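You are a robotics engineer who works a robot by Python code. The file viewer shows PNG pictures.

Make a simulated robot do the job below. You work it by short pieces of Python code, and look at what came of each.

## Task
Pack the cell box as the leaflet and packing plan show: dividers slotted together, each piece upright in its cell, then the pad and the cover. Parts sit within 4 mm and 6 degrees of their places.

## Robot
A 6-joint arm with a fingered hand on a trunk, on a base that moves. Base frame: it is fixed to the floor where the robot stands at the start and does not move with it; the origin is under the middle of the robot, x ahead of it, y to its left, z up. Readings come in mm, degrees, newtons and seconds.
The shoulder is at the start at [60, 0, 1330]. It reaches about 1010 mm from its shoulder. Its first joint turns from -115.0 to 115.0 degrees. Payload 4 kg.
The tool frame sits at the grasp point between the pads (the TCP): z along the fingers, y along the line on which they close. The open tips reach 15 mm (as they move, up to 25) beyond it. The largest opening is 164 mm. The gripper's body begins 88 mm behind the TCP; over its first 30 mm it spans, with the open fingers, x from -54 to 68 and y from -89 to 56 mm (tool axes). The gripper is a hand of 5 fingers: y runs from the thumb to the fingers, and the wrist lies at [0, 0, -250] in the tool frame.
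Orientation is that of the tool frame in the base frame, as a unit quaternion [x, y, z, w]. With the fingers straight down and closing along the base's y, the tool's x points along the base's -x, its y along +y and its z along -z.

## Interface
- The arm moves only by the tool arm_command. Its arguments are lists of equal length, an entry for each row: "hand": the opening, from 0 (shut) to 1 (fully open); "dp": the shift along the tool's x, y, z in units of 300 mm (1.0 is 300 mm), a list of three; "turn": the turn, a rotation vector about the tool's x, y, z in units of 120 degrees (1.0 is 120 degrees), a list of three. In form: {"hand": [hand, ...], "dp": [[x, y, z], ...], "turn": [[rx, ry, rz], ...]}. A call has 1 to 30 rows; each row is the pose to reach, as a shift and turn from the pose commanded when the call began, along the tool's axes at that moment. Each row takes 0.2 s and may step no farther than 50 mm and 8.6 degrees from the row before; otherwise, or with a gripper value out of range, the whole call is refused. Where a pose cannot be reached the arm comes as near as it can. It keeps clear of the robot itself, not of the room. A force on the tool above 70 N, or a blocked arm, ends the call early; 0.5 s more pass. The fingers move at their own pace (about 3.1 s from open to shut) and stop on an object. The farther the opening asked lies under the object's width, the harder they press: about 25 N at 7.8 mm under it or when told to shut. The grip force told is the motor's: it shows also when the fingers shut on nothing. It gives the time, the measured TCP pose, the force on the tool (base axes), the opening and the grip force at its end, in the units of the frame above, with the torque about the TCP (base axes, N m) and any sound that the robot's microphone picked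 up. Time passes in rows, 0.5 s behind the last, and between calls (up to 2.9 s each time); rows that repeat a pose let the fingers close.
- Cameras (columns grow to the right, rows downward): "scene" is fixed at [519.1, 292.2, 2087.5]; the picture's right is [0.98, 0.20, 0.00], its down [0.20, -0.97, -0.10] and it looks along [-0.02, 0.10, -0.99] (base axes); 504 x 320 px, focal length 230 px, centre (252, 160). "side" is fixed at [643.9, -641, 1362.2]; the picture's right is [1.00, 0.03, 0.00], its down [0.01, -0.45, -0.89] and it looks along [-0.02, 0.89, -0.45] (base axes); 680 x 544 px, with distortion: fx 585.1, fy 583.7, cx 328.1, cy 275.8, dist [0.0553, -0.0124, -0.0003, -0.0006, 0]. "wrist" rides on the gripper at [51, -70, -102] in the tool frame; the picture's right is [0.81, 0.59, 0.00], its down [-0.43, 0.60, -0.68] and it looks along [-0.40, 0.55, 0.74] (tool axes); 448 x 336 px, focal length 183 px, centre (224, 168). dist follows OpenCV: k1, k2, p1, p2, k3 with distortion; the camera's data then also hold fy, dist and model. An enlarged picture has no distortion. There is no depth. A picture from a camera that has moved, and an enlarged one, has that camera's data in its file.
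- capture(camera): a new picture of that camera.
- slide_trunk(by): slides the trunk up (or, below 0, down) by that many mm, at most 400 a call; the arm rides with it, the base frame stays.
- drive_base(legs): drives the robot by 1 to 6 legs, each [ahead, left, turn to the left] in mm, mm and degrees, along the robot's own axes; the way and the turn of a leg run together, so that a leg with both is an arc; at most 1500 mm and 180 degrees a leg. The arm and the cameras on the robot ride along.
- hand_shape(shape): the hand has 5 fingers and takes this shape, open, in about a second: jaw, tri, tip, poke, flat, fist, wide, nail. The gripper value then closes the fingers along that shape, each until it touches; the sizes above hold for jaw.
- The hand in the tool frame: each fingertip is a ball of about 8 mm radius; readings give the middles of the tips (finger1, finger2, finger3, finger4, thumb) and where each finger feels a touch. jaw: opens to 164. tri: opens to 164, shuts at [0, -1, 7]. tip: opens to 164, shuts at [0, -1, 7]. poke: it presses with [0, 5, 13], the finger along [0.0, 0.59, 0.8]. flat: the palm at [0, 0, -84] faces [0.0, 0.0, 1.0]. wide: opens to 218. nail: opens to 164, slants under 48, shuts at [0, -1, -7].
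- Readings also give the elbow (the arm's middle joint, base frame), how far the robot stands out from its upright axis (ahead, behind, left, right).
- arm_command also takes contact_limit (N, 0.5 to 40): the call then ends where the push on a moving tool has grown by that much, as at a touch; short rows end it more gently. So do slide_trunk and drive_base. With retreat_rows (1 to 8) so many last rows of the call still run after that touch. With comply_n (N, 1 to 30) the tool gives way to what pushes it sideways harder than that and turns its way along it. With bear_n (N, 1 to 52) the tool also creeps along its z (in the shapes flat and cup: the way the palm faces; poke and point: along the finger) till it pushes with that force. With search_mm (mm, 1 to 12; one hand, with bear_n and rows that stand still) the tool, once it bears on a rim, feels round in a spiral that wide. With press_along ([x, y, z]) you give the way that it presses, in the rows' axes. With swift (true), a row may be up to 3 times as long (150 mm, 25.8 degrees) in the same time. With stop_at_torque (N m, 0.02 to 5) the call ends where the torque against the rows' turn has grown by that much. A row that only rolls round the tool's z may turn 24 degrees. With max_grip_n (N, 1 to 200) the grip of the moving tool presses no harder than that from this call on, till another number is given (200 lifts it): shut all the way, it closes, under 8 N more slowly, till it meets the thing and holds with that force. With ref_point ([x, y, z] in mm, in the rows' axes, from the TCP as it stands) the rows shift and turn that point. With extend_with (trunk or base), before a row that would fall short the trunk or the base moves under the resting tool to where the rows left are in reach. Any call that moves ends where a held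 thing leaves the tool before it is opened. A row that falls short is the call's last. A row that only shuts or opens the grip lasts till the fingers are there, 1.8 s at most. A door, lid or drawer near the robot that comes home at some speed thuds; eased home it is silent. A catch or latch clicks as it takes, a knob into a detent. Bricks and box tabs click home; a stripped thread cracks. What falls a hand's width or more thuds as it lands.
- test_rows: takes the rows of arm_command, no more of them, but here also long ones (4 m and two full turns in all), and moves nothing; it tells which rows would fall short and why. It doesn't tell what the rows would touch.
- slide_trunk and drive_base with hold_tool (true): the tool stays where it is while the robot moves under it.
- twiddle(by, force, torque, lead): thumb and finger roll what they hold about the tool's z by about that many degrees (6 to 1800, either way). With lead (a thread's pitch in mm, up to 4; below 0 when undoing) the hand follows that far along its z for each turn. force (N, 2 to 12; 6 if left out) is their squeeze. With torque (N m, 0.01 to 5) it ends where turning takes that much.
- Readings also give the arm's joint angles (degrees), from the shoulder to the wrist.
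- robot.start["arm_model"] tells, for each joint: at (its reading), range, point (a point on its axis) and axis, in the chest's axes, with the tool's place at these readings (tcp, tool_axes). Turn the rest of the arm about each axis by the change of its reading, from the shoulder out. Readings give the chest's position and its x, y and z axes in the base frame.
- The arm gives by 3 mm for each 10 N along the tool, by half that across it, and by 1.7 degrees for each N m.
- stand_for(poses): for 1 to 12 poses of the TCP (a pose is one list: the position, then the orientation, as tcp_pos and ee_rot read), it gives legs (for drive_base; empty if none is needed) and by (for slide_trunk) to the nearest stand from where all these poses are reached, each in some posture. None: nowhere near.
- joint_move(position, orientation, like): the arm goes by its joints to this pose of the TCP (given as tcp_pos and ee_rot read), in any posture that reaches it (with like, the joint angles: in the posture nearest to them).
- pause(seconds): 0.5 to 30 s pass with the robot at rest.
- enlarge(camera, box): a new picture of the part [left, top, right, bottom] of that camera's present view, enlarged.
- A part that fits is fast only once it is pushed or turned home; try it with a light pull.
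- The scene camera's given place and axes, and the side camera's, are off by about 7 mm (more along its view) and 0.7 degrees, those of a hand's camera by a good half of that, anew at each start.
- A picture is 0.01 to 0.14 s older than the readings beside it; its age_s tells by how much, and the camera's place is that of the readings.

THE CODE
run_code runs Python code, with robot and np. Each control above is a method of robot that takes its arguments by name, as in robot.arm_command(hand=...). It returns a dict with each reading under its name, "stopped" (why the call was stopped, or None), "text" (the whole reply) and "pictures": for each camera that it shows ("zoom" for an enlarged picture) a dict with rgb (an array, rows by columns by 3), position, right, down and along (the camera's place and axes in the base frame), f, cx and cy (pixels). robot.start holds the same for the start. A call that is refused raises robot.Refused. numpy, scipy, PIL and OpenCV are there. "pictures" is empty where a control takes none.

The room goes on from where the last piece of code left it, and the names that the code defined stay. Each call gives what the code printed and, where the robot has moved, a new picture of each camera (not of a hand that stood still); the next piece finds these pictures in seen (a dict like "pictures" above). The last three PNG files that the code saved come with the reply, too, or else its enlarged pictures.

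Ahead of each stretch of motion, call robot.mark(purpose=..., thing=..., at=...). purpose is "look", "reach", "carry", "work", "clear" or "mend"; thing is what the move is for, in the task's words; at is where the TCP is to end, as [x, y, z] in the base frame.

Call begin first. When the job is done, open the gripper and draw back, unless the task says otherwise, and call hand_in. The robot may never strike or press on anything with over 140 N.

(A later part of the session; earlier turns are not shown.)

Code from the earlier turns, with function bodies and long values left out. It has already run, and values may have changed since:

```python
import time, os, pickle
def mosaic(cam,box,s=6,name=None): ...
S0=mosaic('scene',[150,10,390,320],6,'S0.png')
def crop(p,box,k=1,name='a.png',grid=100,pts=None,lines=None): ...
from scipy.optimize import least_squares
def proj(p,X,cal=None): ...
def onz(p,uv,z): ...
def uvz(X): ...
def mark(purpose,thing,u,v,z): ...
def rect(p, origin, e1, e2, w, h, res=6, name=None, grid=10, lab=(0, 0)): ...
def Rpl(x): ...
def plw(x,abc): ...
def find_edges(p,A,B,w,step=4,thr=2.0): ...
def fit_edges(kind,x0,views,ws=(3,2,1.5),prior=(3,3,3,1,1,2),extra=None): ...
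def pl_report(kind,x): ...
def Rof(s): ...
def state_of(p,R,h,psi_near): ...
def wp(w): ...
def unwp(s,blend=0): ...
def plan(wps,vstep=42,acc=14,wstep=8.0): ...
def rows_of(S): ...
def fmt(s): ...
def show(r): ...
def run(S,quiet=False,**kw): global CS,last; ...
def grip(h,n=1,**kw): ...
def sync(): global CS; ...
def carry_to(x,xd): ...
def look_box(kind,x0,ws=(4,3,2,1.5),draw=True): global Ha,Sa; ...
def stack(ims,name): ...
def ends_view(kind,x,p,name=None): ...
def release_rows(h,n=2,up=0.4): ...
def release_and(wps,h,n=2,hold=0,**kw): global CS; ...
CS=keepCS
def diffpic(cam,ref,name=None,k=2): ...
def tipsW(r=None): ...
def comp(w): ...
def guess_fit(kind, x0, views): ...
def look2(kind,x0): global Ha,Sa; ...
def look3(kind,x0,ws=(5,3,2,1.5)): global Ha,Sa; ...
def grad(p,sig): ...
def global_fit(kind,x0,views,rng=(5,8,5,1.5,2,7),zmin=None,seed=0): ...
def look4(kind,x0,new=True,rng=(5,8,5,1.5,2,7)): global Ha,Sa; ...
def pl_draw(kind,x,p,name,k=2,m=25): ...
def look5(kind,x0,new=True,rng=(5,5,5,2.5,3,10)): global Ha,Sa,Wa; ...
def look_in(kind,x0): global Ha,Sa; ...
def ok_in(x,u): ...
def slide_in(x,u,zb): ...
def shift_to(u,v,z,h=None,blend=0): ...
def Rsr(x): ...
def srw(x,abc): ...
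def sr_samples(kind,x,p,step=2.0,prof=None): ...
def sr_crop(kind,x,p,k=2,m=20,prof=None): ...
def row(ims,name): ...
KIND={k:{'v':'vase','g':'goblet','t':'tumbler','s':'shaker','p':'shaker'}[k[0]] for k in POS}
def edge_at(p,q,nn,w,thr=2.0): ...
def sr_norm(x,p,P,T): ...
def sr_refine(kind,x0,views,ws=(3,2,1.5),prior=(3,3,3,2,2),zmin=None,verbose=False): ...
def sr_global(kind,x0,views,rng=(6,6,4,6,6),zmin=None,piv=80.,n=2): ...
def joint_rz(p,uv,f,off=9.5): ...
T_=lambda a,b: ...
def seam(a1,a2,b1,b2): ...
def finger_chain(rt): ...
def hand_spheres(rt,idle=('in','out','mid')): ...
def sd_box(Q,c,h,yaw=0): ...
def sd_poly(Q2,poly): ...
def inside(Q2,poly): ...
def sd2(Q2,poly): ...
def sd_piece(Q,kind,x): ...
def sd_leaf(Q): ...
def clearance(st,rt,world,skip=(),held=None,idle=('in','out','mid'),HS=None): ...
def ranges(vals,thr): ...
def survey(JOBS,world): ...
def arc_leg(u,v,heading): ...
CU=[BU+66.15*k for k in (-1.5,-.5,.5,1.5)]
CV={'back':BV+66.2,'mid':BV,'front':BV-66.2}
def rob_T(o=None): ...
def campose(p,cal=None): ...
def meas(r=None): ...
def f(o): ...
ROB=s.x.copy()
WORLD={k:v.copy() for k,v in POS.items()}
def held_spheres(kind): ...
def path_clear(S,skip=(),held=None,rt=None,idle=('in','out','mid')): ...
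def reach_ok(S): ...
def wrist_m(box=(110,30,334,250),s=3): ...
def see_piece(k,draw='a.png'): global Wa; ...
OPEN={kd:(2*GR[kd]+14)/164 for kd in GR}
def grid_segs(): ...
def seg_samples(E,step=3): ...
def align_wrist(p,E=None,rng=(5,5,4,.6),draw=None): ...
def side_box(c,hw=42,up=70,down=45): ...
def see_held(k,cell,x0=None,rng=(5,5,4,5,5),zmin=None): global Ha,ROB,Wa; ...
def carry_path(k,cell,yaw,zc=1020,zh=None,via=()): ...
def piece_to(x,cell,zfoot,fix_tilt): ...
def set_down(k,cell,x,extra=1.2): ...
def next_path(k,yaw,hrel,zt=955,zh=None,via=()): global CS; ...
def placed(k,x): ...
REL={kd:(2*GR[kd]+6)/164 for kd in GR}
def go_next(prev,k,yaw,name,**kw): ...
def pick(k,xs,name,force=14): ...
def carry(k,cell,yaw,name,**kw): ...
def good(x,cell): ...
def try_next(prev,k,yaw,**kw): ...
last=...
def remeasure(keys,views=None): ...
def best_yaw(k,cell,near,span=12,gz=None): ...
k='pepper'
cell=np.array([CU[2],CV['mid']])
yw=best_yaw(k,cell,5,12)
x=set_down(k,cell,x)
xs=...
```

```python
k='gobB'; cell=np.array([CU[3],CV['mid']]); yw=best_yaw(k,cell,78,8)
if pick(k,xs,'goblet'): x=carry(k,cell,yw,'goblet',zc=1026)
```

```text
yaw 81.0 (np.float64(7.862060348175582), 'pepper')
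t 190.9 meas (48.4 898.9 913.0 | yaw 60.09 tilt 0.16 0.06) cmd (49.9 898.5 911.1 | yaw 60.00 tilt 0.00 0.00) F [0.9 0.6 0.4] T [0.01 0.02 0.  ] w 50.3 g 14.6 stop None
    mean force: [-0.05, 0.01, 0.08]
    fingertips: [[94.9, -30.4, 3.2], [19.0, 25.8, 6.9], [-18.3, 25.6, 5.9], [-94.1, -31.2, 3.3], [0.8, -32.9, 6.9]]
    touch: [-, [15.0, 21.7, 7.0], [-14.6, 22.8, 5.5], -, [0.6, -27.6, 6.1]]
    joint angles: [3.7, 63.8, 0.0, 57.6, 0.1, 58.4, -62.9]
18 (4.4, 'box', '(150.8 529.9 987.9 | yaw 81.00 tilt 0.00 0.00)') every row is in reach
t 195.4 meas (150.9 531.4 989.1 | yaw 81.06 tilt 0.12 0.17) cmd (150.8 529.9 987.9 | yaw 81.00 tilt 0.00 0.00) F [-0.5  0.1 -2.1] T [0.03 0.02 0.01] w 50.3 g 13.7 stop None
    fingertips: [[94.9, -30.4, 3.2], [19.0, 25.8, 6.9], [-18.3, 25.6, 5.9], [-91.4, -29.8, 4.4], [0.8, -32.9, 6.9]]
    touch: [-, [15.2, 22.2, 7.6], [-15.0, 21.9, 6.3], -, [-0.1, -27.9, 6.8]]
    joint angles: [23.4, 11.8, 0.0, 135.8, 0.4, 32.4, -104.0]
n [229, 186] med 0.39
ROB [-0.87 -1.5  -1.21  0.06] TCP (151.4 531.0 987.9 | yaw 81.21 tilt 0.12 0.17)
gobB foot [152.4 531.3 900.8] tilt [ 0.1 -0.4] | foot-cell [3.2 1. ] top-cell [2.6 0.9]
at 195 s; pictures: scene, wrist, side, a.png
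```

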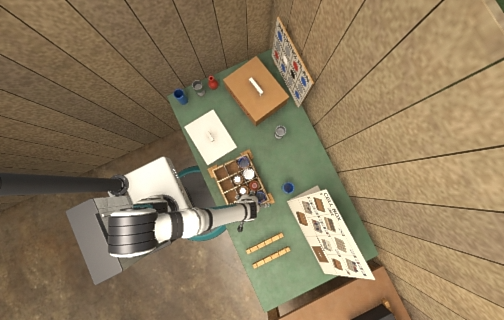

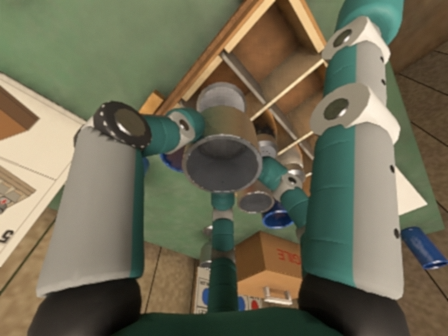

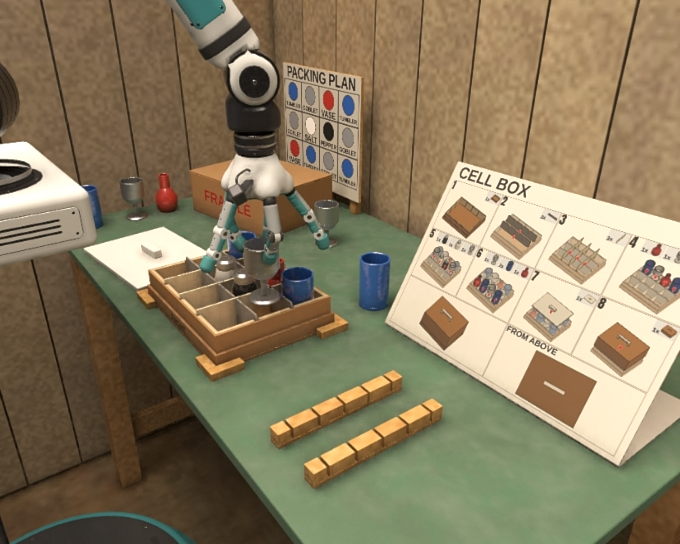

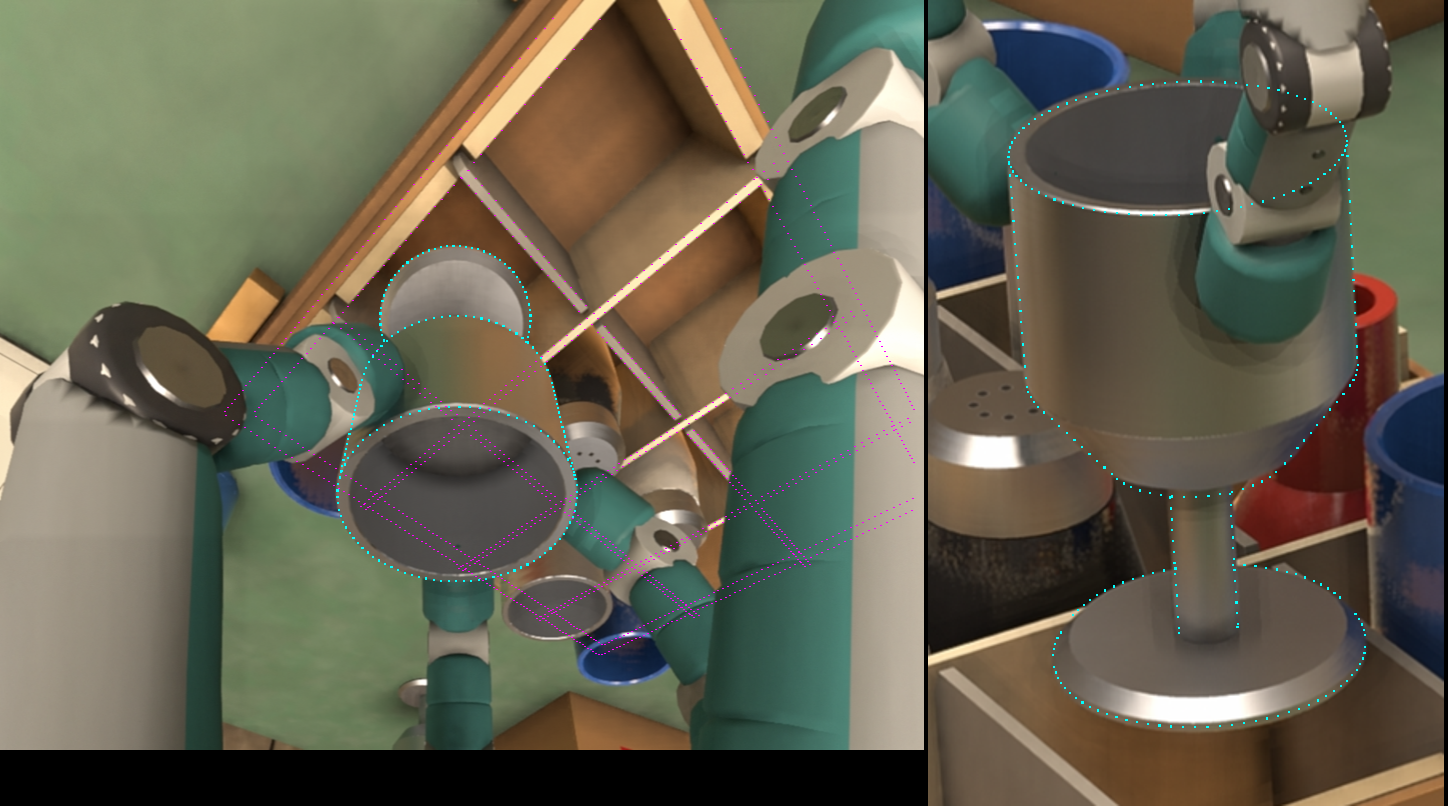

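```python
x=set_down(k,cell,x); os.replace('a.png','b.png')
if good(x,cell):
    placed(k,x); xs=go_next(k,'gobC',110,'goblet')
```

```text
t 199.4 meas (148.5 529.7 916.5 | yaw 81.26 tilt 0.12 0.17) cmd (148.5 529.7 916.5 | yaw 81.26 tilt 0.12 0.17) F [ 0.1 -0.5 -0.1] T [-0.02 -0.06  0.02] w 51.5 g 13.9 stop stopped in row 16: the force on the tool changed by as much as was asked; the commanded pose now lies on the row's line, as far along as the tool got
    fingertips: [[94.9, -30.4, 3.2], [19.3, 25.5, 6.0], [-18.3, 26.3, 5.7], [-91.4, -29.8, 4.4], [-0.2, -31.8, 5.9]]
    touch: [-, [15.4, 22.1, 5.6], [-15.7, 22.2, 7.2], -, [-0.2, -26.9, 6.2]]
    joint angles: [23.0, 23.2, 0.0, 135.7, 0.5, 21.0, -103.7]
    stopped in row 16: the force on the tool changed by as much as was asked; the commanded pose now lies on the row's line, as far along as the tool got
foot by dead reckoning [149.4 530.1 829.4]
n [138, 88] med 0.35
ROB [-1.58 -1.71 -2.19  0.04] TCP (147.8 529.5 915.5 | yaw 81.24 tilt 0.12 0.17)
gobB foot [148.7 527.7 829.5] tilt [-0.9 -0. ] | foot-cell [-0.6 -2.6] top-cell [-0.6 -1.1]
17 (6.8, 'tumB', '(148.5 529.7 917.3 | yaw 81.26 tilt 0.12 0.17)') (15.8, 'gobC', '(-116.1 845.6 942.2 | yaw 110.00 tilt 0.00 0.00)') every row is in reach
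t 204.8 meas (-118.8 845.2 940.3 | yaw 109.80 tilt -0.01 -0.01) cmd (-116.1 845.6 942.2 | yaw 110.00 tilt 0.00 0.00) F [ 0.4  0.2 -0.1] T [ 0.02 -0.    0.04] w 70.1 g 0.0 stop None
    fingertips: [[113.2, -36.6, -10.7], [25.1, 33.9, 5.8], [-25.0, 34.2, 7.7], [-112.9, -37.5, -11.4], [0.1, -42.2, 5.9]]
    joint angles: [-10.6, 53.9, 0.0, 71.8, 0.0, 54.3, -98.3]
gobC seen at [-115.2  845.4  822.7   -0.     0.3] diff [ 1.  -0.2 -1. ]
at 205 s; pictures: scene, wrist, side, b.png, a.png
```

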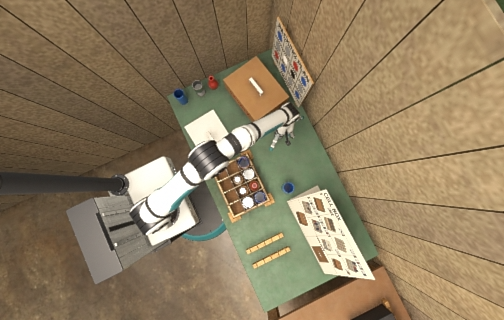

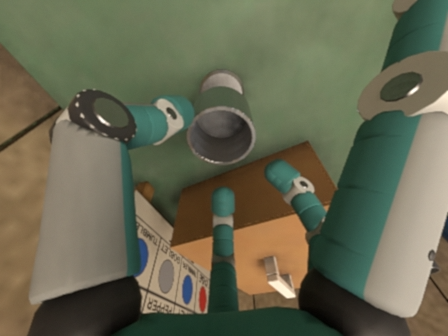

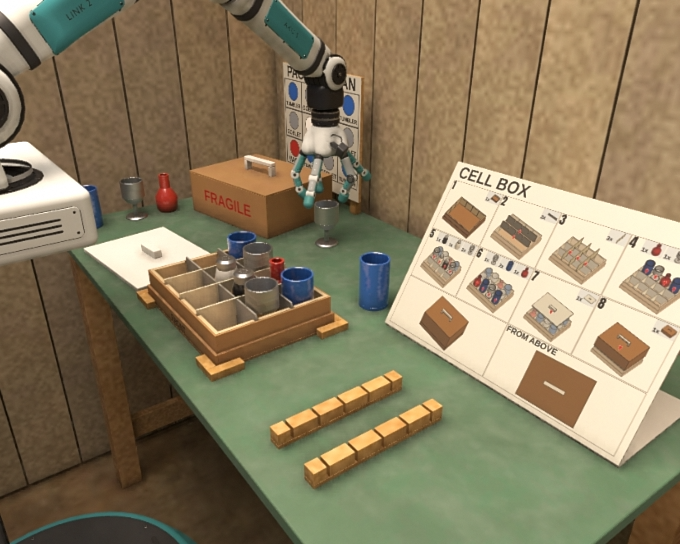

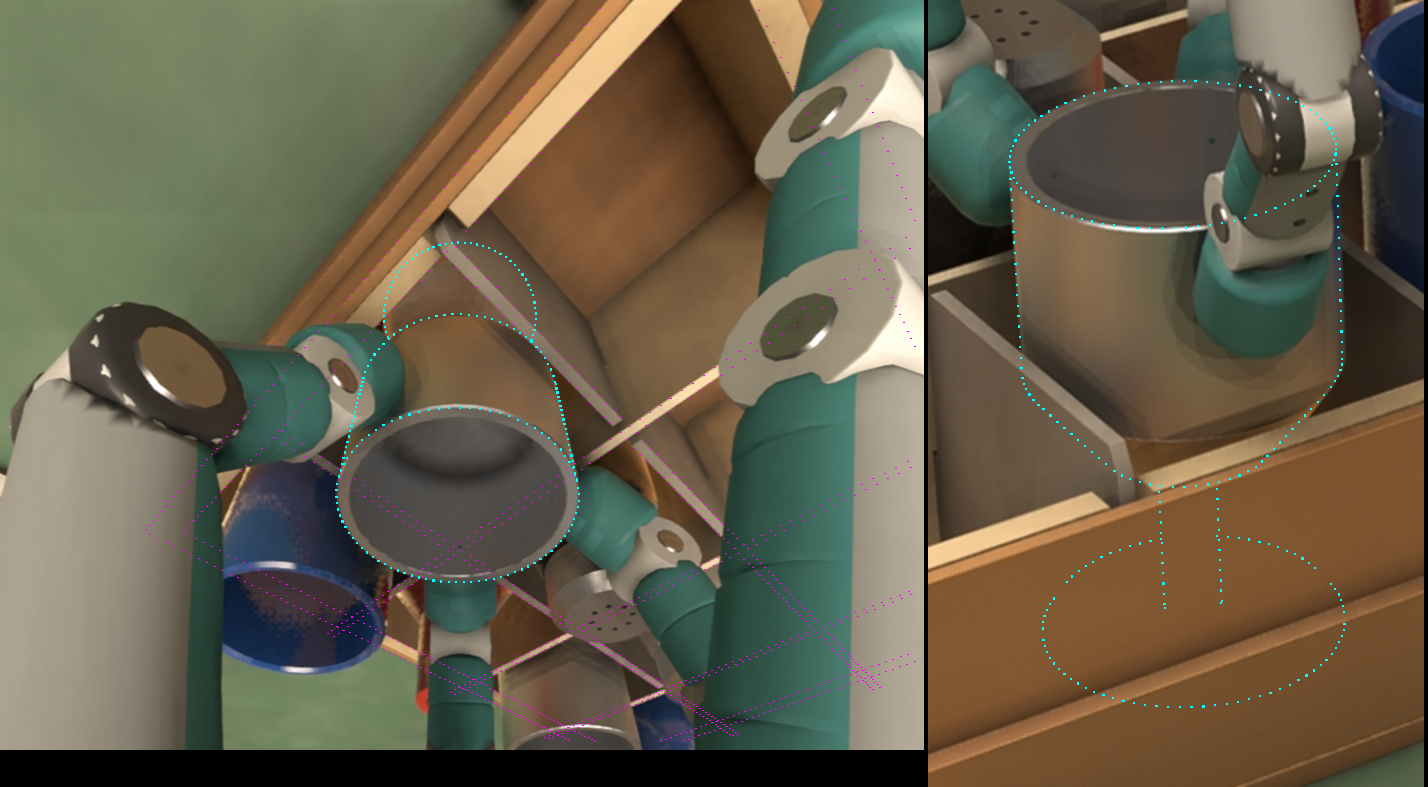

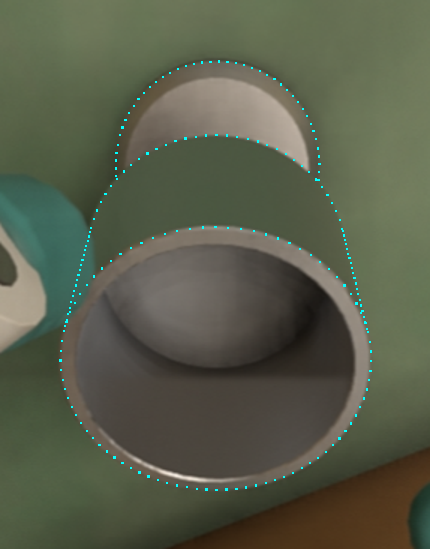

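```python
vs=remeasure(['salt','pepper','gobB'])
k='gobC'; cell=np.array([CU[0],CV['mid']]); yw=best_yaw(k,cell,137,8)
if pick(k,xs,'goblet'): x=carry(k,cell,yw,'goblet',zc=1027)
```

```text
salt mid 1 off [0.7 0.4] z 828.9
pepper mid 2 off [-0.3  1. ] z 828.7
gobB mid 3 off [-2.8 -0.2] z 828.0
yaw 136.0 (np.float64(8.595206017667724), 'tumC')
t 207.4 meas (-114.0 844.9 912.7 | yaw 109.80 tilt -0.10 -0.08) cmd (-112.5 845.8 914.9 | yaw 110.00 tilt 0.00 0.00) F [ 0.5 -0.3 -0.2] T [-0.05  0.    0.01] w 51.2 g 14.0 stop None
    mean force: [-0.34, 0.02, 0.15]
    fingertips: [[102.9, -33.0, -2.5], [19.1, 27.2, 6.4], [-18.7, 25.9, 5.9], [-103.1, -34.8, -1.9], [0.7, -32.6, 5.9]]
    touch: [-, [17.5, 22.5, 6.4], [-16.5, 22.1, 6.2], -, [-1.2, -28.0, 6.7]]
    joint angles: [-10.2, 56.5, 0.0, 71.4, 0.0, 52.1, -98.6]
16 (8.6, 'box', '(-47.8 531.2 992.1 | yaw 136.00 tilt 0.00 0.00)') every row is in reach
t 211.1 meas (-49.3 531.0 990.5 | yaw 135.87 tilt -0.36 0.18) cmd (-47.8 531.2 992.1 | yaw 136.00 tilt 0.00 0.00) F [-0.9 -0.1 -1.2] T [-0.04  0.01  0.01] w 51.0 g 13.5 stop None
    fingertips: [[89.1, -28.8, 4.8], [19.9, 25.9, 6.0], [-18.7, 25.9, 5.9], [-89.8, -29.3, 4.7], [0.7, -32.6, 5.9]]
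    touch: [-, [16.7, 20.2, 6.2], [-16.0, 22.1, 5.8], -, [-0.6, -26.8, 6.1]]
    joint angles: [-9.5, 8.7, 0.0, 139.2, 0.3, 32.3, -125.6]
n [231, 226] med 0.43
ROB [-0.62 -3.04 -1.01  0.01] TCP (-48.3 529.7 991.6 | yaw 135.84 tilt -0.36 0.18)
gobC foot [-48.9 530.1 902.1] tilt [0.1 0.2] | foot-cell [ 0.4 -0.2] top-cell [ 0.7 -0.3]
at 211 s; pictures: scene, wrist, side, a.png
```

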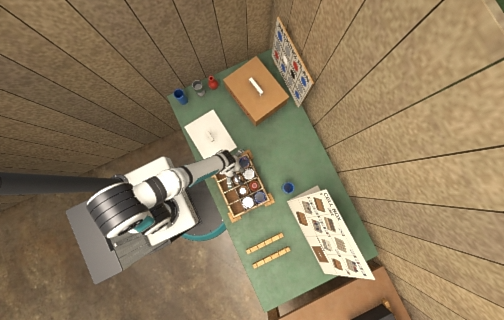

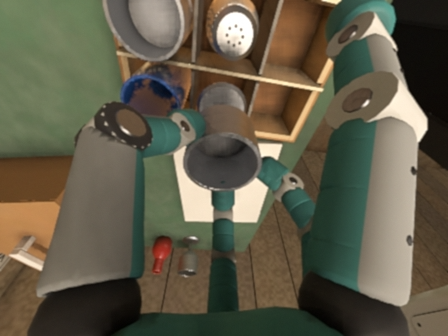

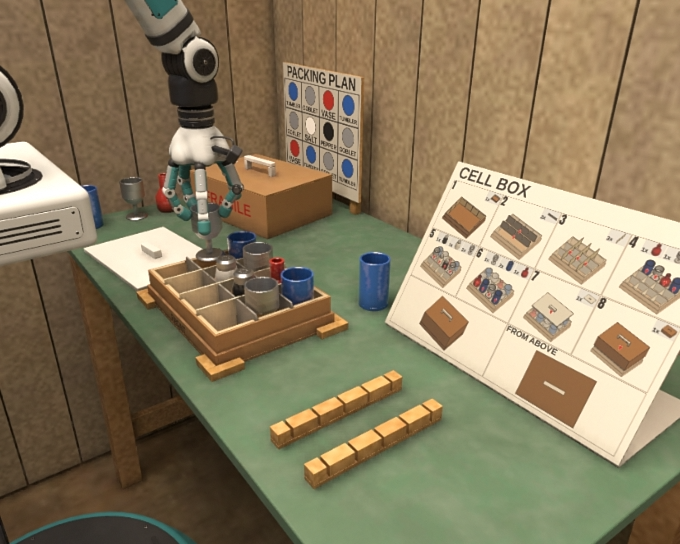

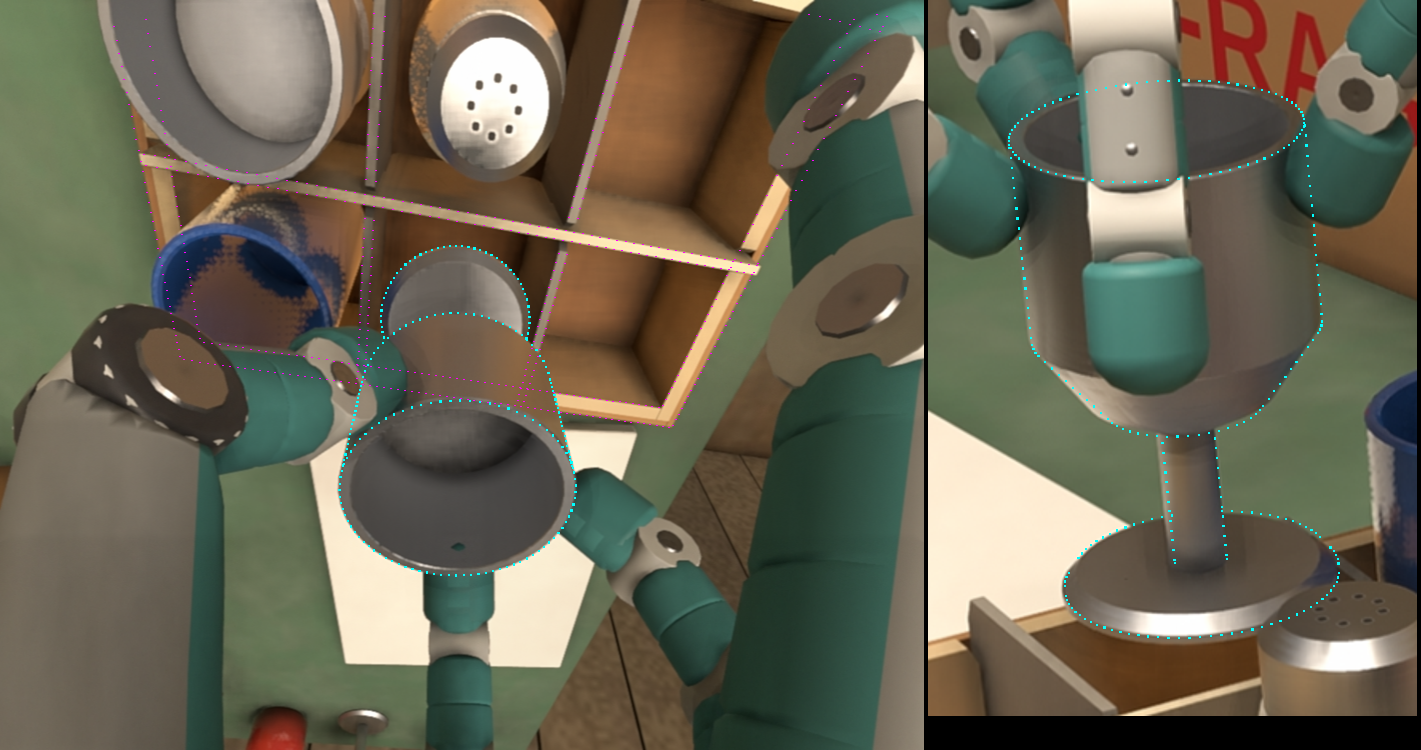

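```python
x=set_down(k,cell,x); os.replace('a.png','b.png')
if good(x,cell):
    placed(k,x); c=unwp(CS)
    mark('clear','goblet',c[0],c[1],960)
    r=release_and([(c[0],c[1],960,c[3],REL['goblet'],0,(0,0))],REL['goblet'],acc=14)
    leg=arc_leg(-130,100,last['robot x, y, heading'][2]); print(leg)
    mark('reach','tumbler',-196,490,960)
    r=robot.drive_base(legs=[leg]); last=r; sync(); show(r); print(uvz(np.array(r['chest position'])).round(1))
    vs=remeasure(['tumC','gobA','vase1','tumB','gobC','salt','pepper','gobB'])
    rect(vs[1],(-100,645,921.3),(1,0,0),(0,-1,0),305,235,3,'a.png')
    survey([('tumD','front',1),('gobD','front',2),('vase2','front',0),('tumA','front',3)],WORLD)
```

```text
t 215.1 meas (-49.5 529.2 918.7 | yaw 135.88 tilt -0.23 0.13) cmd (-49.5 529.2 918.7 | yaw 135.88 tilt -0.23 0.13) F [0.2 0.1 1. ] T [0.03 0.03 0.02] w 50.3 g 13.7 stop stopped in row 16: the force on the tool changed by as much as was asked; the commanded pose now lies on the row's line, as far along as the tool got
    fingertips: [[89.1, -28.8, 4.8], [19.9, 25.9, 6.0], [-18.7, 25.9, 5.9], [-89.8, -29.3, 4.7], [0.7, -32.6, 5.9]]
    touch: [-, [17.4, 21.1, 6.4], [-15.7, 21.4, 6.1], -, [0.0, -26.9, 5.9]]
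    joint angles: [-9.8, 21.4, 0.0, 138.4, 0.5, 20.4, -125.5]
    stopped in row 16: the force on the tool changed by as much as was asked; the commanded pose now lies on the row's line, as far along as the tool got
foot by dead reckoning [-50.  529.9 829.2]
n [111, 106] med 0.24
ROB [-1.46 -1.83 -1.05 -0.04] TCP (-50.4 530.5 918.7 | yaw 135.83 tilt -0.23 0.13)
gobC foot [-51.  531.2 829.2] tilt [0.1 0.5] | foot-cell [-1.8  0.9] top-cell [-1.   0.7]
t 217.7 meas (-50.4 530.1 960.1 | yaw 135.81 tilt 0.11 -0.15) cmd (-49.5 529.2 960.0 | yaw 135.88 tilt 0.00 0.00) F [-0.2  0.4 -0.6] T [0.03 0.03 0.01] w 59.1 g 0.1 stop None
    fingertips: [[111.2, -35.7, -9.3], [22.4, 31.5, 7.7], [-23.6, 31.1, 6.3], [-109.9, -36.4, -8.3], [-0.1, -37.9, 6.7]]
    joint angles: [-10.0, 13.7, 0.0, 139.6, -0.4, 26.6, -124.5]
[-35.97186480291338, 148.82241516436522, 0.0]
t 219.6 meas (-196.0 493.8 960.1 | yaw 135.71 tilt 0.19 -0.06) cmd (-196.0 493.8 960.1 | yaw 135.71 tilt 0.19 -0.06) F [0.6 0.1 1. ] T [0.02 0.01 0.  ] w 59.1 g 0.1 stop None
    fingertips: [[111.2, -35.7, -9.3], [22.4, 31.5, 7.7], [-23.6, 31.1, 6.3], [-109.9, -36.4, -8.3], [-0.1, -37.9, 6.7]]
    joint angles: [-10.0, 13.7, 0.0, 139.5, -0.4, 26.6, -124.4]
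[-129.7  102.3 1219.4]
tumC back 0 off [1.1 1.1] z 828.6
gobA back 1 off [ 1. -1.] z 829.1
vase1 back 2 off [ 1.3 -0.4] z 829.0
tumB back 3 off [-0.6  0.9] z 828.1
gobC mid 0 off [-0.3  0. ] z 829.1
salt mid 1 off [0.6 0.5] z 828.8
pepper mid 2 off [-0.3  1. ] z 828.7
gobB mid 3 off [-3.1  0. ] z 827.8
tumD front 1 
   pick -180..-135(23@-145) -80..80(33@65) 135..175(34@150) 
   place -130..-130(9@-130) -15..15(11@0) 85..90(7@85)
gobD front 2 
   pick -180..-130(25@-140) -85..85(29@75) 135..175(29@145) 
   place 10..15(8@10)
vase2 front 0 
   pick -180..-175(20@-180) -110..40(27@30) 105..175(24@115) 
   place 135..135(6@135)
tumA front 3 
   pick -130..-115(14@-125) -65..-45(15@-55) -5..15(20@5) 90..100(14@90) 140..155(17@145) 
   place -135..-130(7@-135)
at 220 s; pictures: scene, wrist, side, b.png, a.png
```

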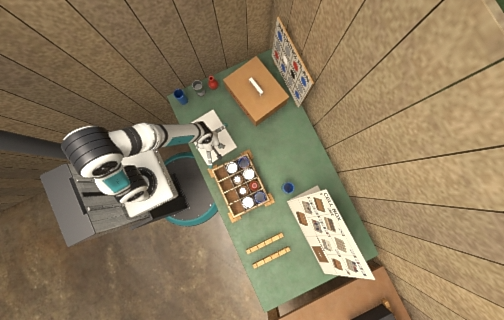

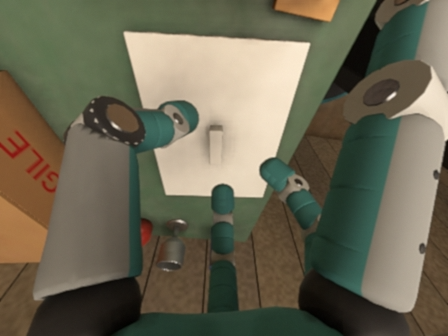

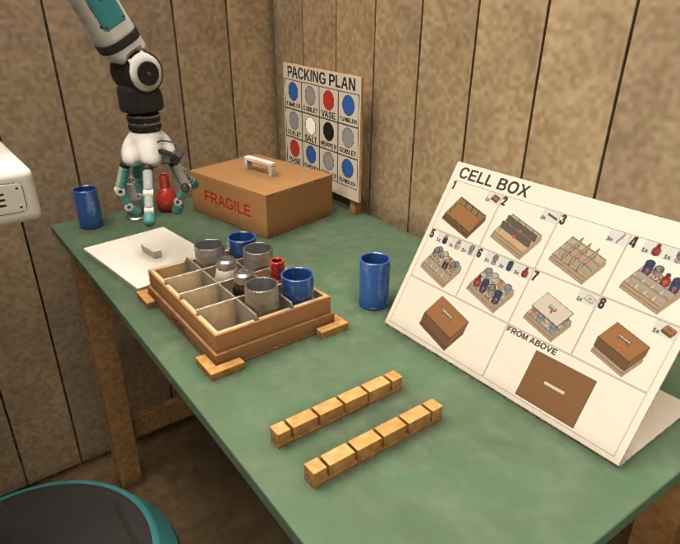

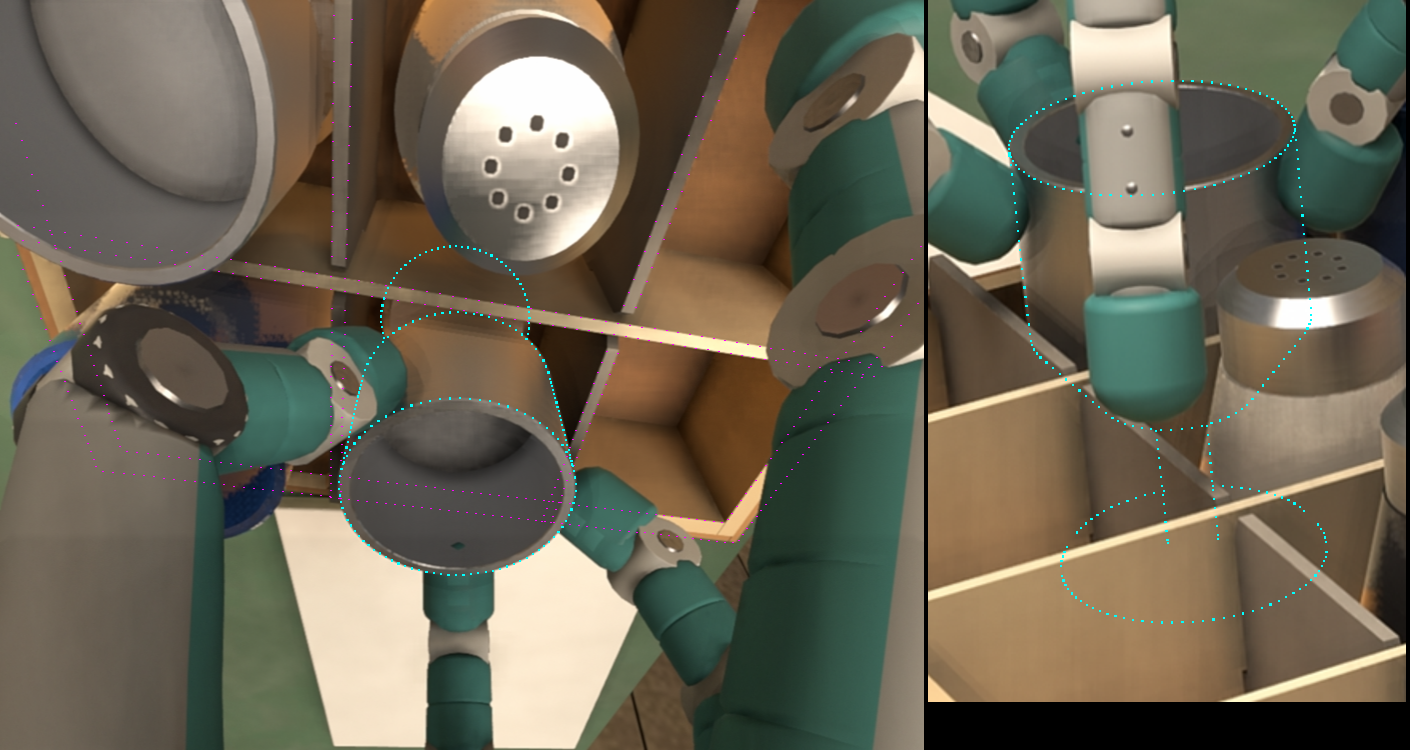

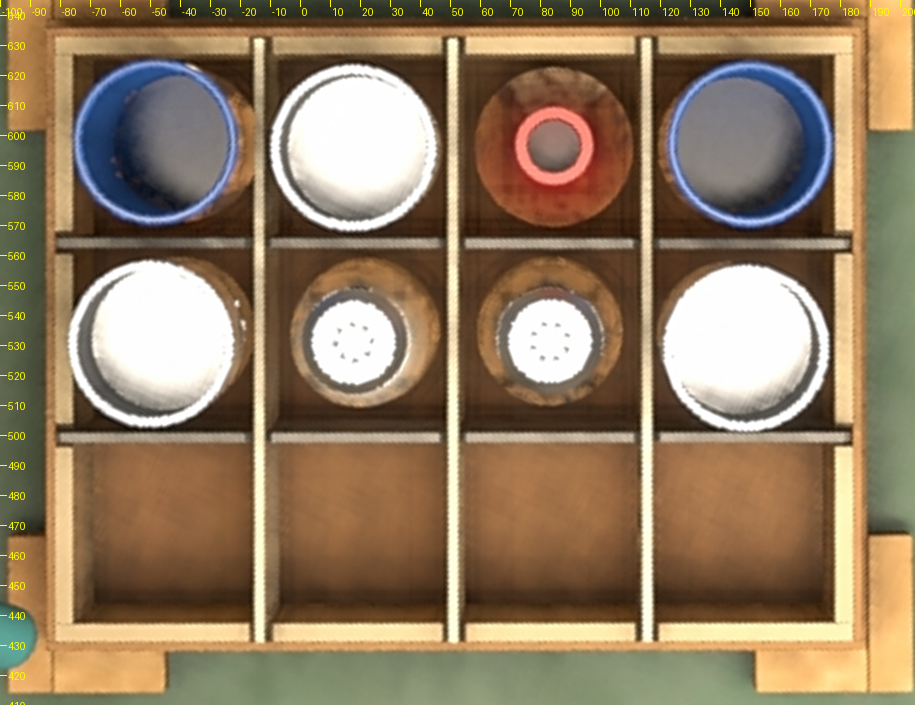

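```python
WORLD['gobB'][:2]=[148.5,529.3]; ZF=828.4
survey([('vase2','front',0),('tumD','front',1),('gobD','front',2),('tumA','front',3)],WORLD)
Hl=mosaic('side',[60,160,200,240],6); Sl=mosaic('scene',[165,70,249,123],6)
for kk in ('vase2','gobD','tumD'):
    y=sr_refine(KIND[kk],WORLD[kk],[Hl,Sl],prior=(3,3,.05,.01,.01)); print(kk,y.round(1),(y-WORLD[kk])[:2].round(1))
Wp=wrist_m((100,10,340,230),4); crop(Wp,[0,0,960,880],1,'a.png',grid=50)
```

```text
vase2 front 0 
   pick -180..-175(17@-180) -110..-105(15@-105) -35..-20(16@-35) 25..40(16@35) 105..125(18@110) 170..175(14@175) 
   place -80..-70(8@-75) 0..0(6@0) 135..145(8@140)
tumD front 1 
   pick -180..-135(23@-145) -80..80(33@65) 135..175(34@150) 
   place -130..-125(9@-130) -10..15(11@0) 85..90(7@85)
gobD front 2 
   pick -180..175(70@135) 
   place 10..15(8@10)
tumA front 3 
   pick -130..-115(14@-125) -65..-45(15@-55) -5..15(20@5) 90..100(14@90) 140..155(17@145) 
   place -135..-135(7@-135)
vase2 [-538.3  633.   823.4    0.     0. ] [ 0.1 -0.1]
gobD [-536.3  549.7  824.1    0.3    0. ] [-0.  -0.2]
tumD [-534.9  438.6  823.8   -0.     0.3] [-0.1  0. ]
at 220 s; pictures: a.png
```

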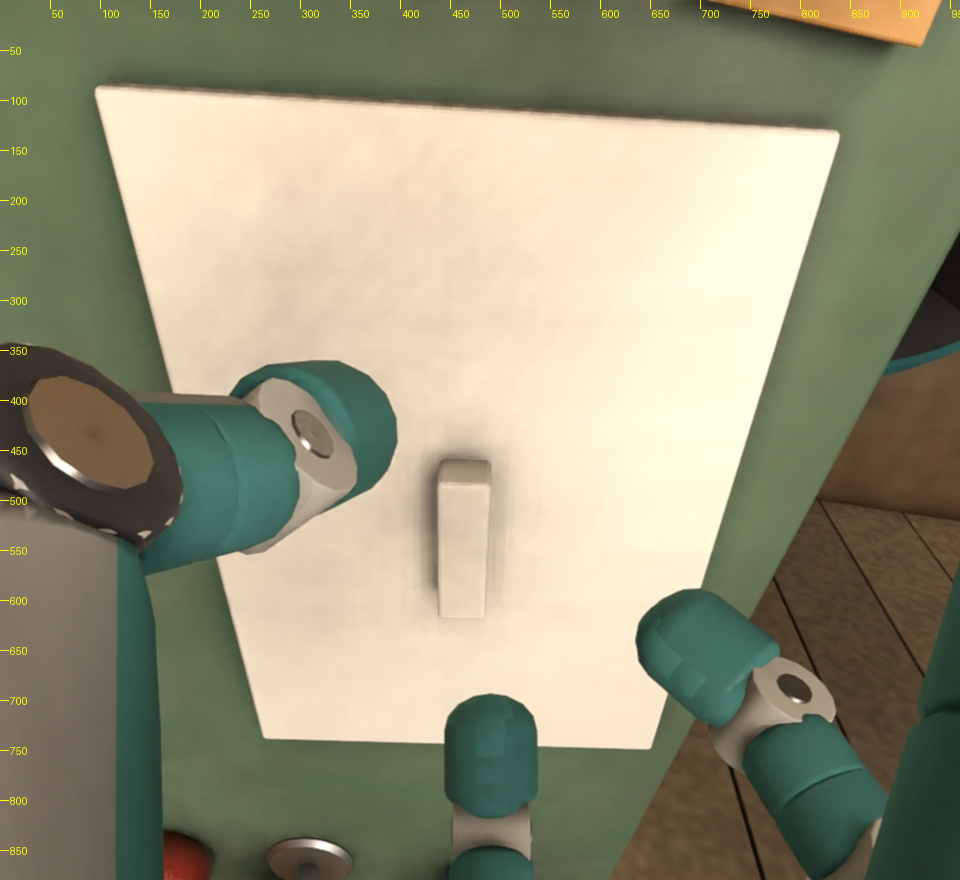

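```python
PADW=[onz(S0,uv,832) for uv in [(207,702),(381,598),(521,822),(346,930)]]; print(uvz(np.array(PADW)).round(1))
pk=list(zip(PADW,[(650,748),(264,738),(95,90),(840,134)]))
def f(o):
    Wp['rob']=o; return np.r_[np.concatenate([proj(Wp,X)-np.array(uv) for X,uv in pk]),(o-ROB)/[5,5,1,.3]]
s=least_squares(f,ROB); print(s.x.round(2),np.linalg.norm(s.fun[:-4].reshape(-1,2),axis=1).round(1)); Wp['rob']=s.x.copy(); ROB=s.x.copy(); sync()
k='vase2'; x_=WORLD[k]
S=plan([(x_[0],x_[1],960,113,OPEN['vase'],(50,14)),(x_[0],x_[1],943,113,OPEN['vase'])],acc=12); pc=path_clear(S); ro=reach_ok(S); print(len(S),pc,ro)
if pc[0]>5 and ro.startswith('every'):
    mark('reach','vase',x_[0],x_[1],943); run(S); xs=see_piece(k)
```

```text
[[-384.2  380.4  832. ]
 [-405.7  570.7  832. ]
 [-152.5  599.9  832. ]
 [-130.3  410.6  832. ]]
[-1.62 -4.09 -1.   -0.09] [1.9 2.7 1.5 1.5]
14 (16.5, 'vase2', '(-538.4 633.1 943.0 | yaw 113.00 tilt 0.00 0.00)') every row is in reach
t 222.6 meas (-537.4 635.0 941.7 | yaw 113.17 tilt -0.20 -0.00) cmd (-538.4 633.1 943.0 | yaw 113.00 tilt 0.00 0.00) F [-0.4 -0.4 -0.3] T [0.02 0.05 0.  ] w 42.0 g 0.1 stop None
    fingertips: [[110.5, -36.2, -9.4], [17.0, 22.8, 6.2], [-17.0, 23.2, 6.0], [-111.3, -35.2, -10.3], [0.2, -29.1, 5.6]]
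    joint angles: [-39.4, 48.5, 0.0, 81.9, 0.3, 49.7, -73.1]
vase2 seen at [-535.7  635.   822.8    0.     0. ] diff [ 2.7  1.9 -0.6]
at 223 s; pictures: scene, wrist, side, a.png
```

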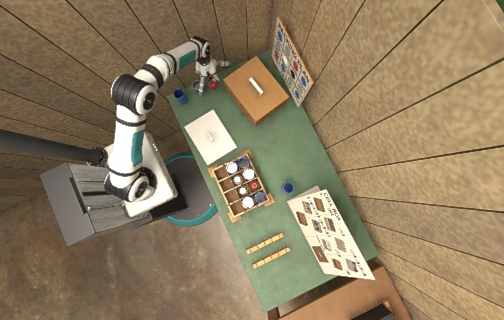

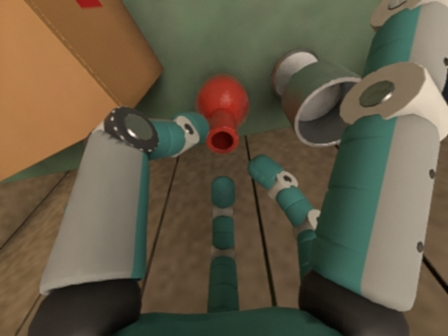

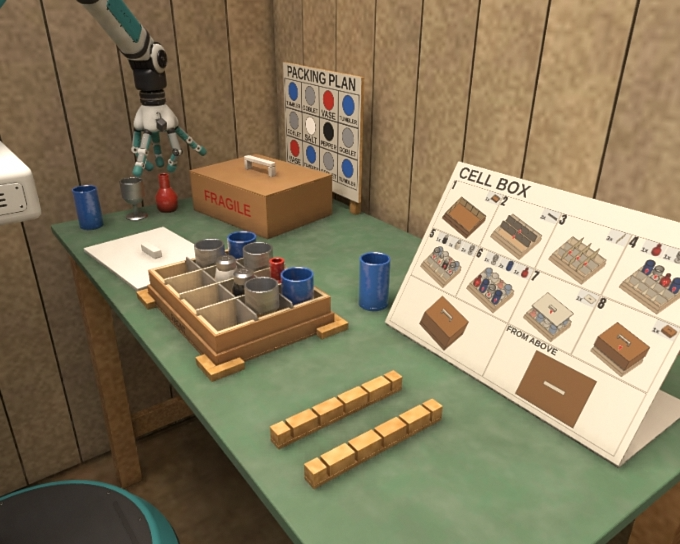

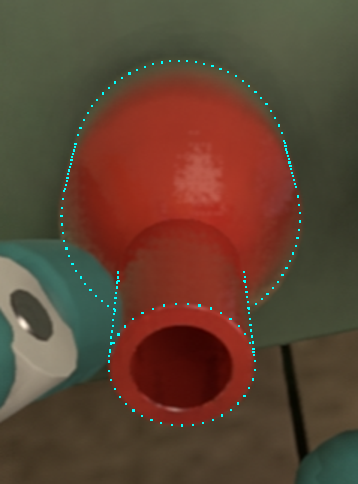

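```python
k='vase2'; cell=np.array([CU[0],CV['front']]); yw=best_yaw(k,cell,138,6)
if pick(k,xs,'vase'): x=carry(k,cell,yw,'vase',zc=1012)
```

```text
yaw 138.0 (np.float64(9.438713957981431), 'gobC')
t 225.1 meas (-536.4 632.2 910.6 | yaw 113.08 tilt -0.16 0.16) cmd (-536.7 633.1 911.1 | yaw 113.00 tilt 0.00 0.00) F [-0.1 -0.   0.6] T [ 0.03 -0.04  0.01] w 26.2 g 12.3 stop None
    mean force: [0.03, -0.19, -0.06]
    fingertips: [[101.7, -32.5, -1.2], [10.0, 14.9, 4.4], [-11.1, 13.8, 4.5], [-101.7, -33.3, 0.4], [0.1, -17.7, 4.4]]
    touch: [-, [6.8, 11.1, 5.4], [-6.6, 10.6, 5.3], -, [0.5, -11.1, 5.3]]
    joint angles: [-39.4, 51.4, 0.0, 81.8, 0.3, 46.7, -73.2]
20 (7.1, 'gobC', '(-61.3 469.0 1005.2 | yaw 137.40 tilt 0.00 0.00)') every row is in reach
t 229.6 meas (-49.5 463.0 988.7 | yaw 137.93 tilt -0.12 0.09) cmd (-49.6 465.0 987.9 | yaw 138.00 tilt 0.00 0.00) F [-0.5  1.2 -2.1] T [-0.02 -0.01 -0.01] w 25.2 g 14.5 stop None
    fingertips: [[98.9, -32.2, -0.1], [9.8, 14.6, 5.2], [-10.4, 16.4, 5.4], [-99.4, -32.6, 0.1], [0.5, -17.3, 5.0]]
    touch: [-, [6.1, 10.5, 4.8], [-7.9, 9.8, 5.4], -, [1.1, -11.8, 5.0]]
    joint angles: [16.1, 6.3, 0.0, 143.0, 0.2, 30.8, -153.4]
n [170, 88] med 0.43
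ROB [-1.41 -2.47  0.12  0.02] TCP (-49.2 464.4 989.8 | yaw 138.03 tilt -0.12 0.09)
vase2 foot [-47.6 465.4 903.5] tilt [-0.  -1.3] | foot-cell [1.6 1.3] top-cell [-0.6  1.3]
at 230 s; pictures: scene, wrist, side, a.png
```

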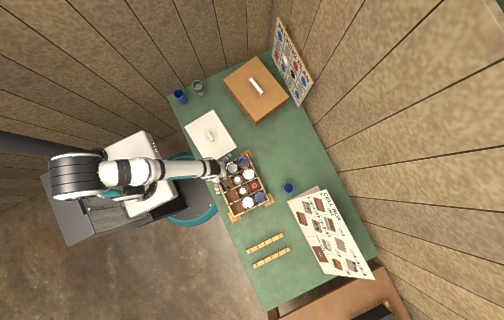

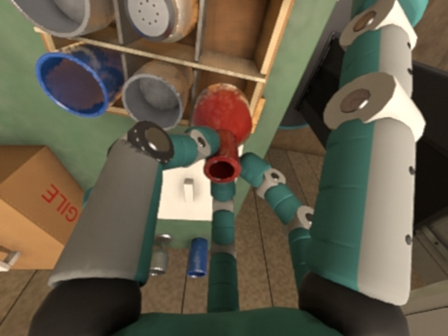

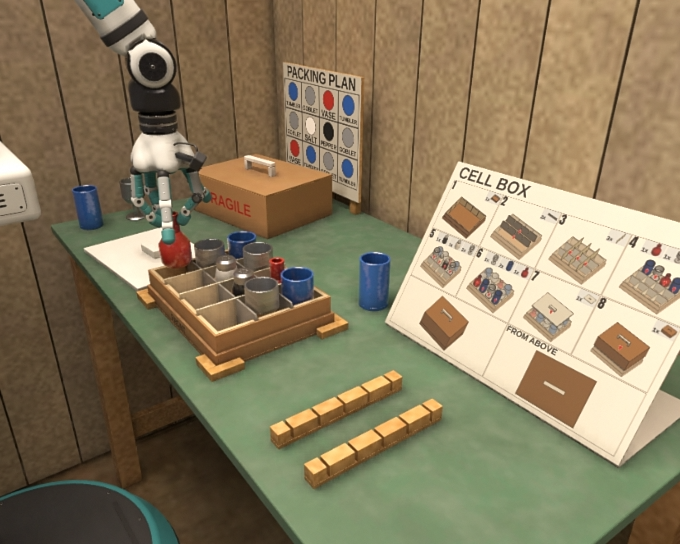

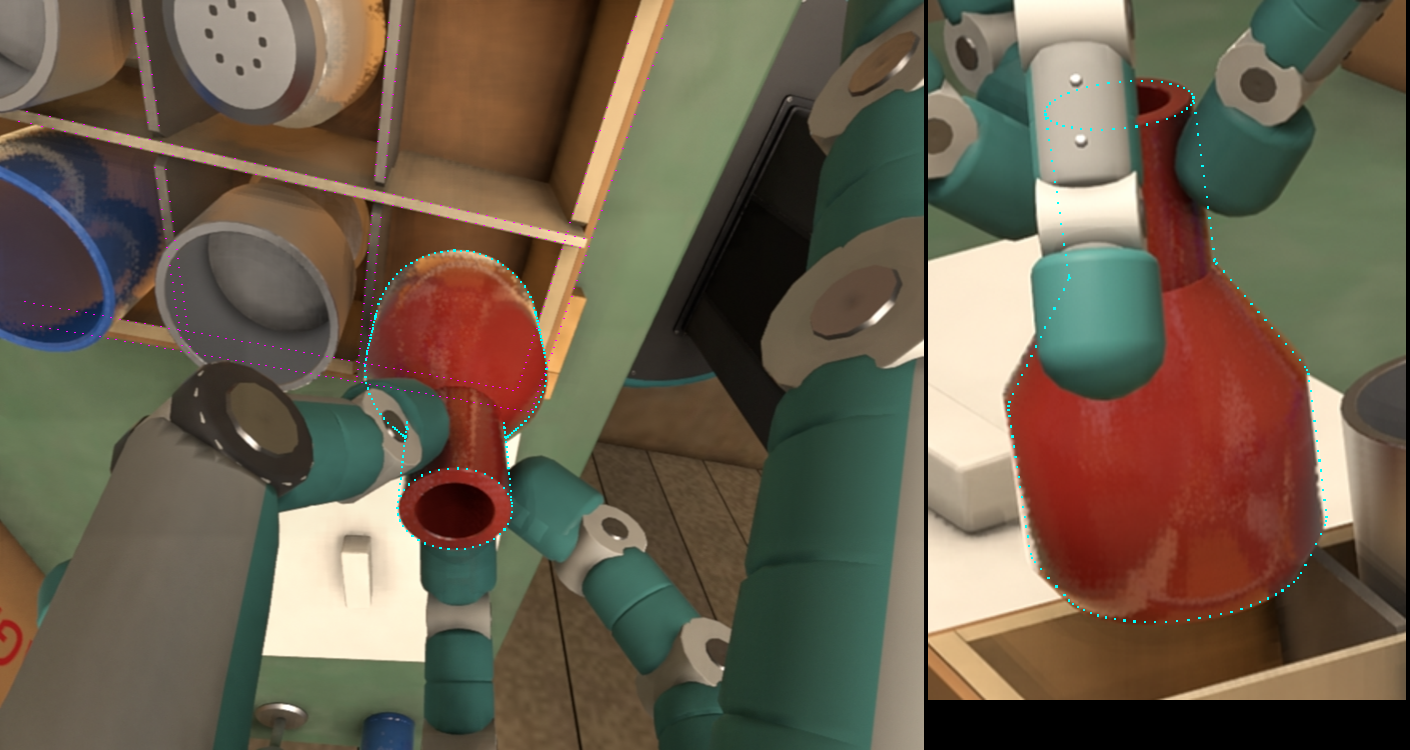

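```python
x=set_down(k,cell,x); os.replace('a.png','b.png')
if good(x,cell):
    placed(k,x); xs=go_next(k,'tumD',62,'tumbler')
```

```text
t 233.7 meas (-49.5 464.2 916.3 | yaw 138.08 tilt -0.09 1.28) cmd (-49.5 464.2 916.3 | yaw 138.08 tilt -0.09 1.28) F [ 0.  -0.3  0.1] T [0. 0. 0.] w 26.0 g 14.0 stop stopped in row 17: the force on the tool changed by as much as was asked; the commanded pose now lies on the row's line, as far along as the tool got
    fingertips: [[98.9, -32.2, -0.1], [9.6, 14.4, 4.9], [-10.1, 14.5, 4.0], [-99.4, -32.6, 0.1], [0.5, -17.3, 5.0]]
    touch: [-, [5.8, 10.7, 4.6], [-7.3, 10.6, 4.1], -, [1.7, -12.4, 5.3]]
    joint angles: [17.2, 20.2, 0.0, 142.1, 4.1, 18.1, -158.2]
    stopped in row 17: the force on the tool changed by as much as was asked; the commanded pose now lies on the row's line, as far along as the tool got
foot by dead reckoning [-49.7 465.2 830. ]
n [73, 25] med 0.41
ROB [-0.32 -2.31 -0.94  0.02] TCP (-48.4 464.4 915.2 | yaw 138.08 tilt -0.09 1.28)
vase2 foot [-50.9 466.6 828.6] tilt [1.  0.8] | foot-cell [-1.7  2.5] top-cell [-0.4  0.8]
19 (9.2, 'gobC', '(-49.5 464.2 916.9 | yaw 138.08 tilt -0.09 1.28)') (15.8, 'tumD', '(-534.9 438.5 942.1 | yaw 62.00 tilt 0.00 0.00)') every row is in reach
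t 238.5 meas (-533.3 439.4 939.9 | yaw 62.23 tilt 0.08 -0.26) cmd (-534.9 438.5 942.1 | yaw 62.00 tilt 0.00 0.00) F [-0.1 -0.7  0.4] T [-0.03  0.05  0.01] w 68.6 g 0.0 stop None
    fingertips: [[113.3, -35.9, -11.9], [24.4, 33.5, 6.3], [-24.9, 34.4, 7.2], [-111.8, -36.5, -10.6], [-0.6, -42.1, 6.7]]
    joint angles: [-54.3, 32.5, 0.0, 112.0, -0.2, 35.6, -6.8]
tumD seen at [-531.2  440.5  824.4    0.     0.2] diff [3.7 2.  0.6]
at 238 s; pictures: scene, wrist, side, b.png, a.png
```

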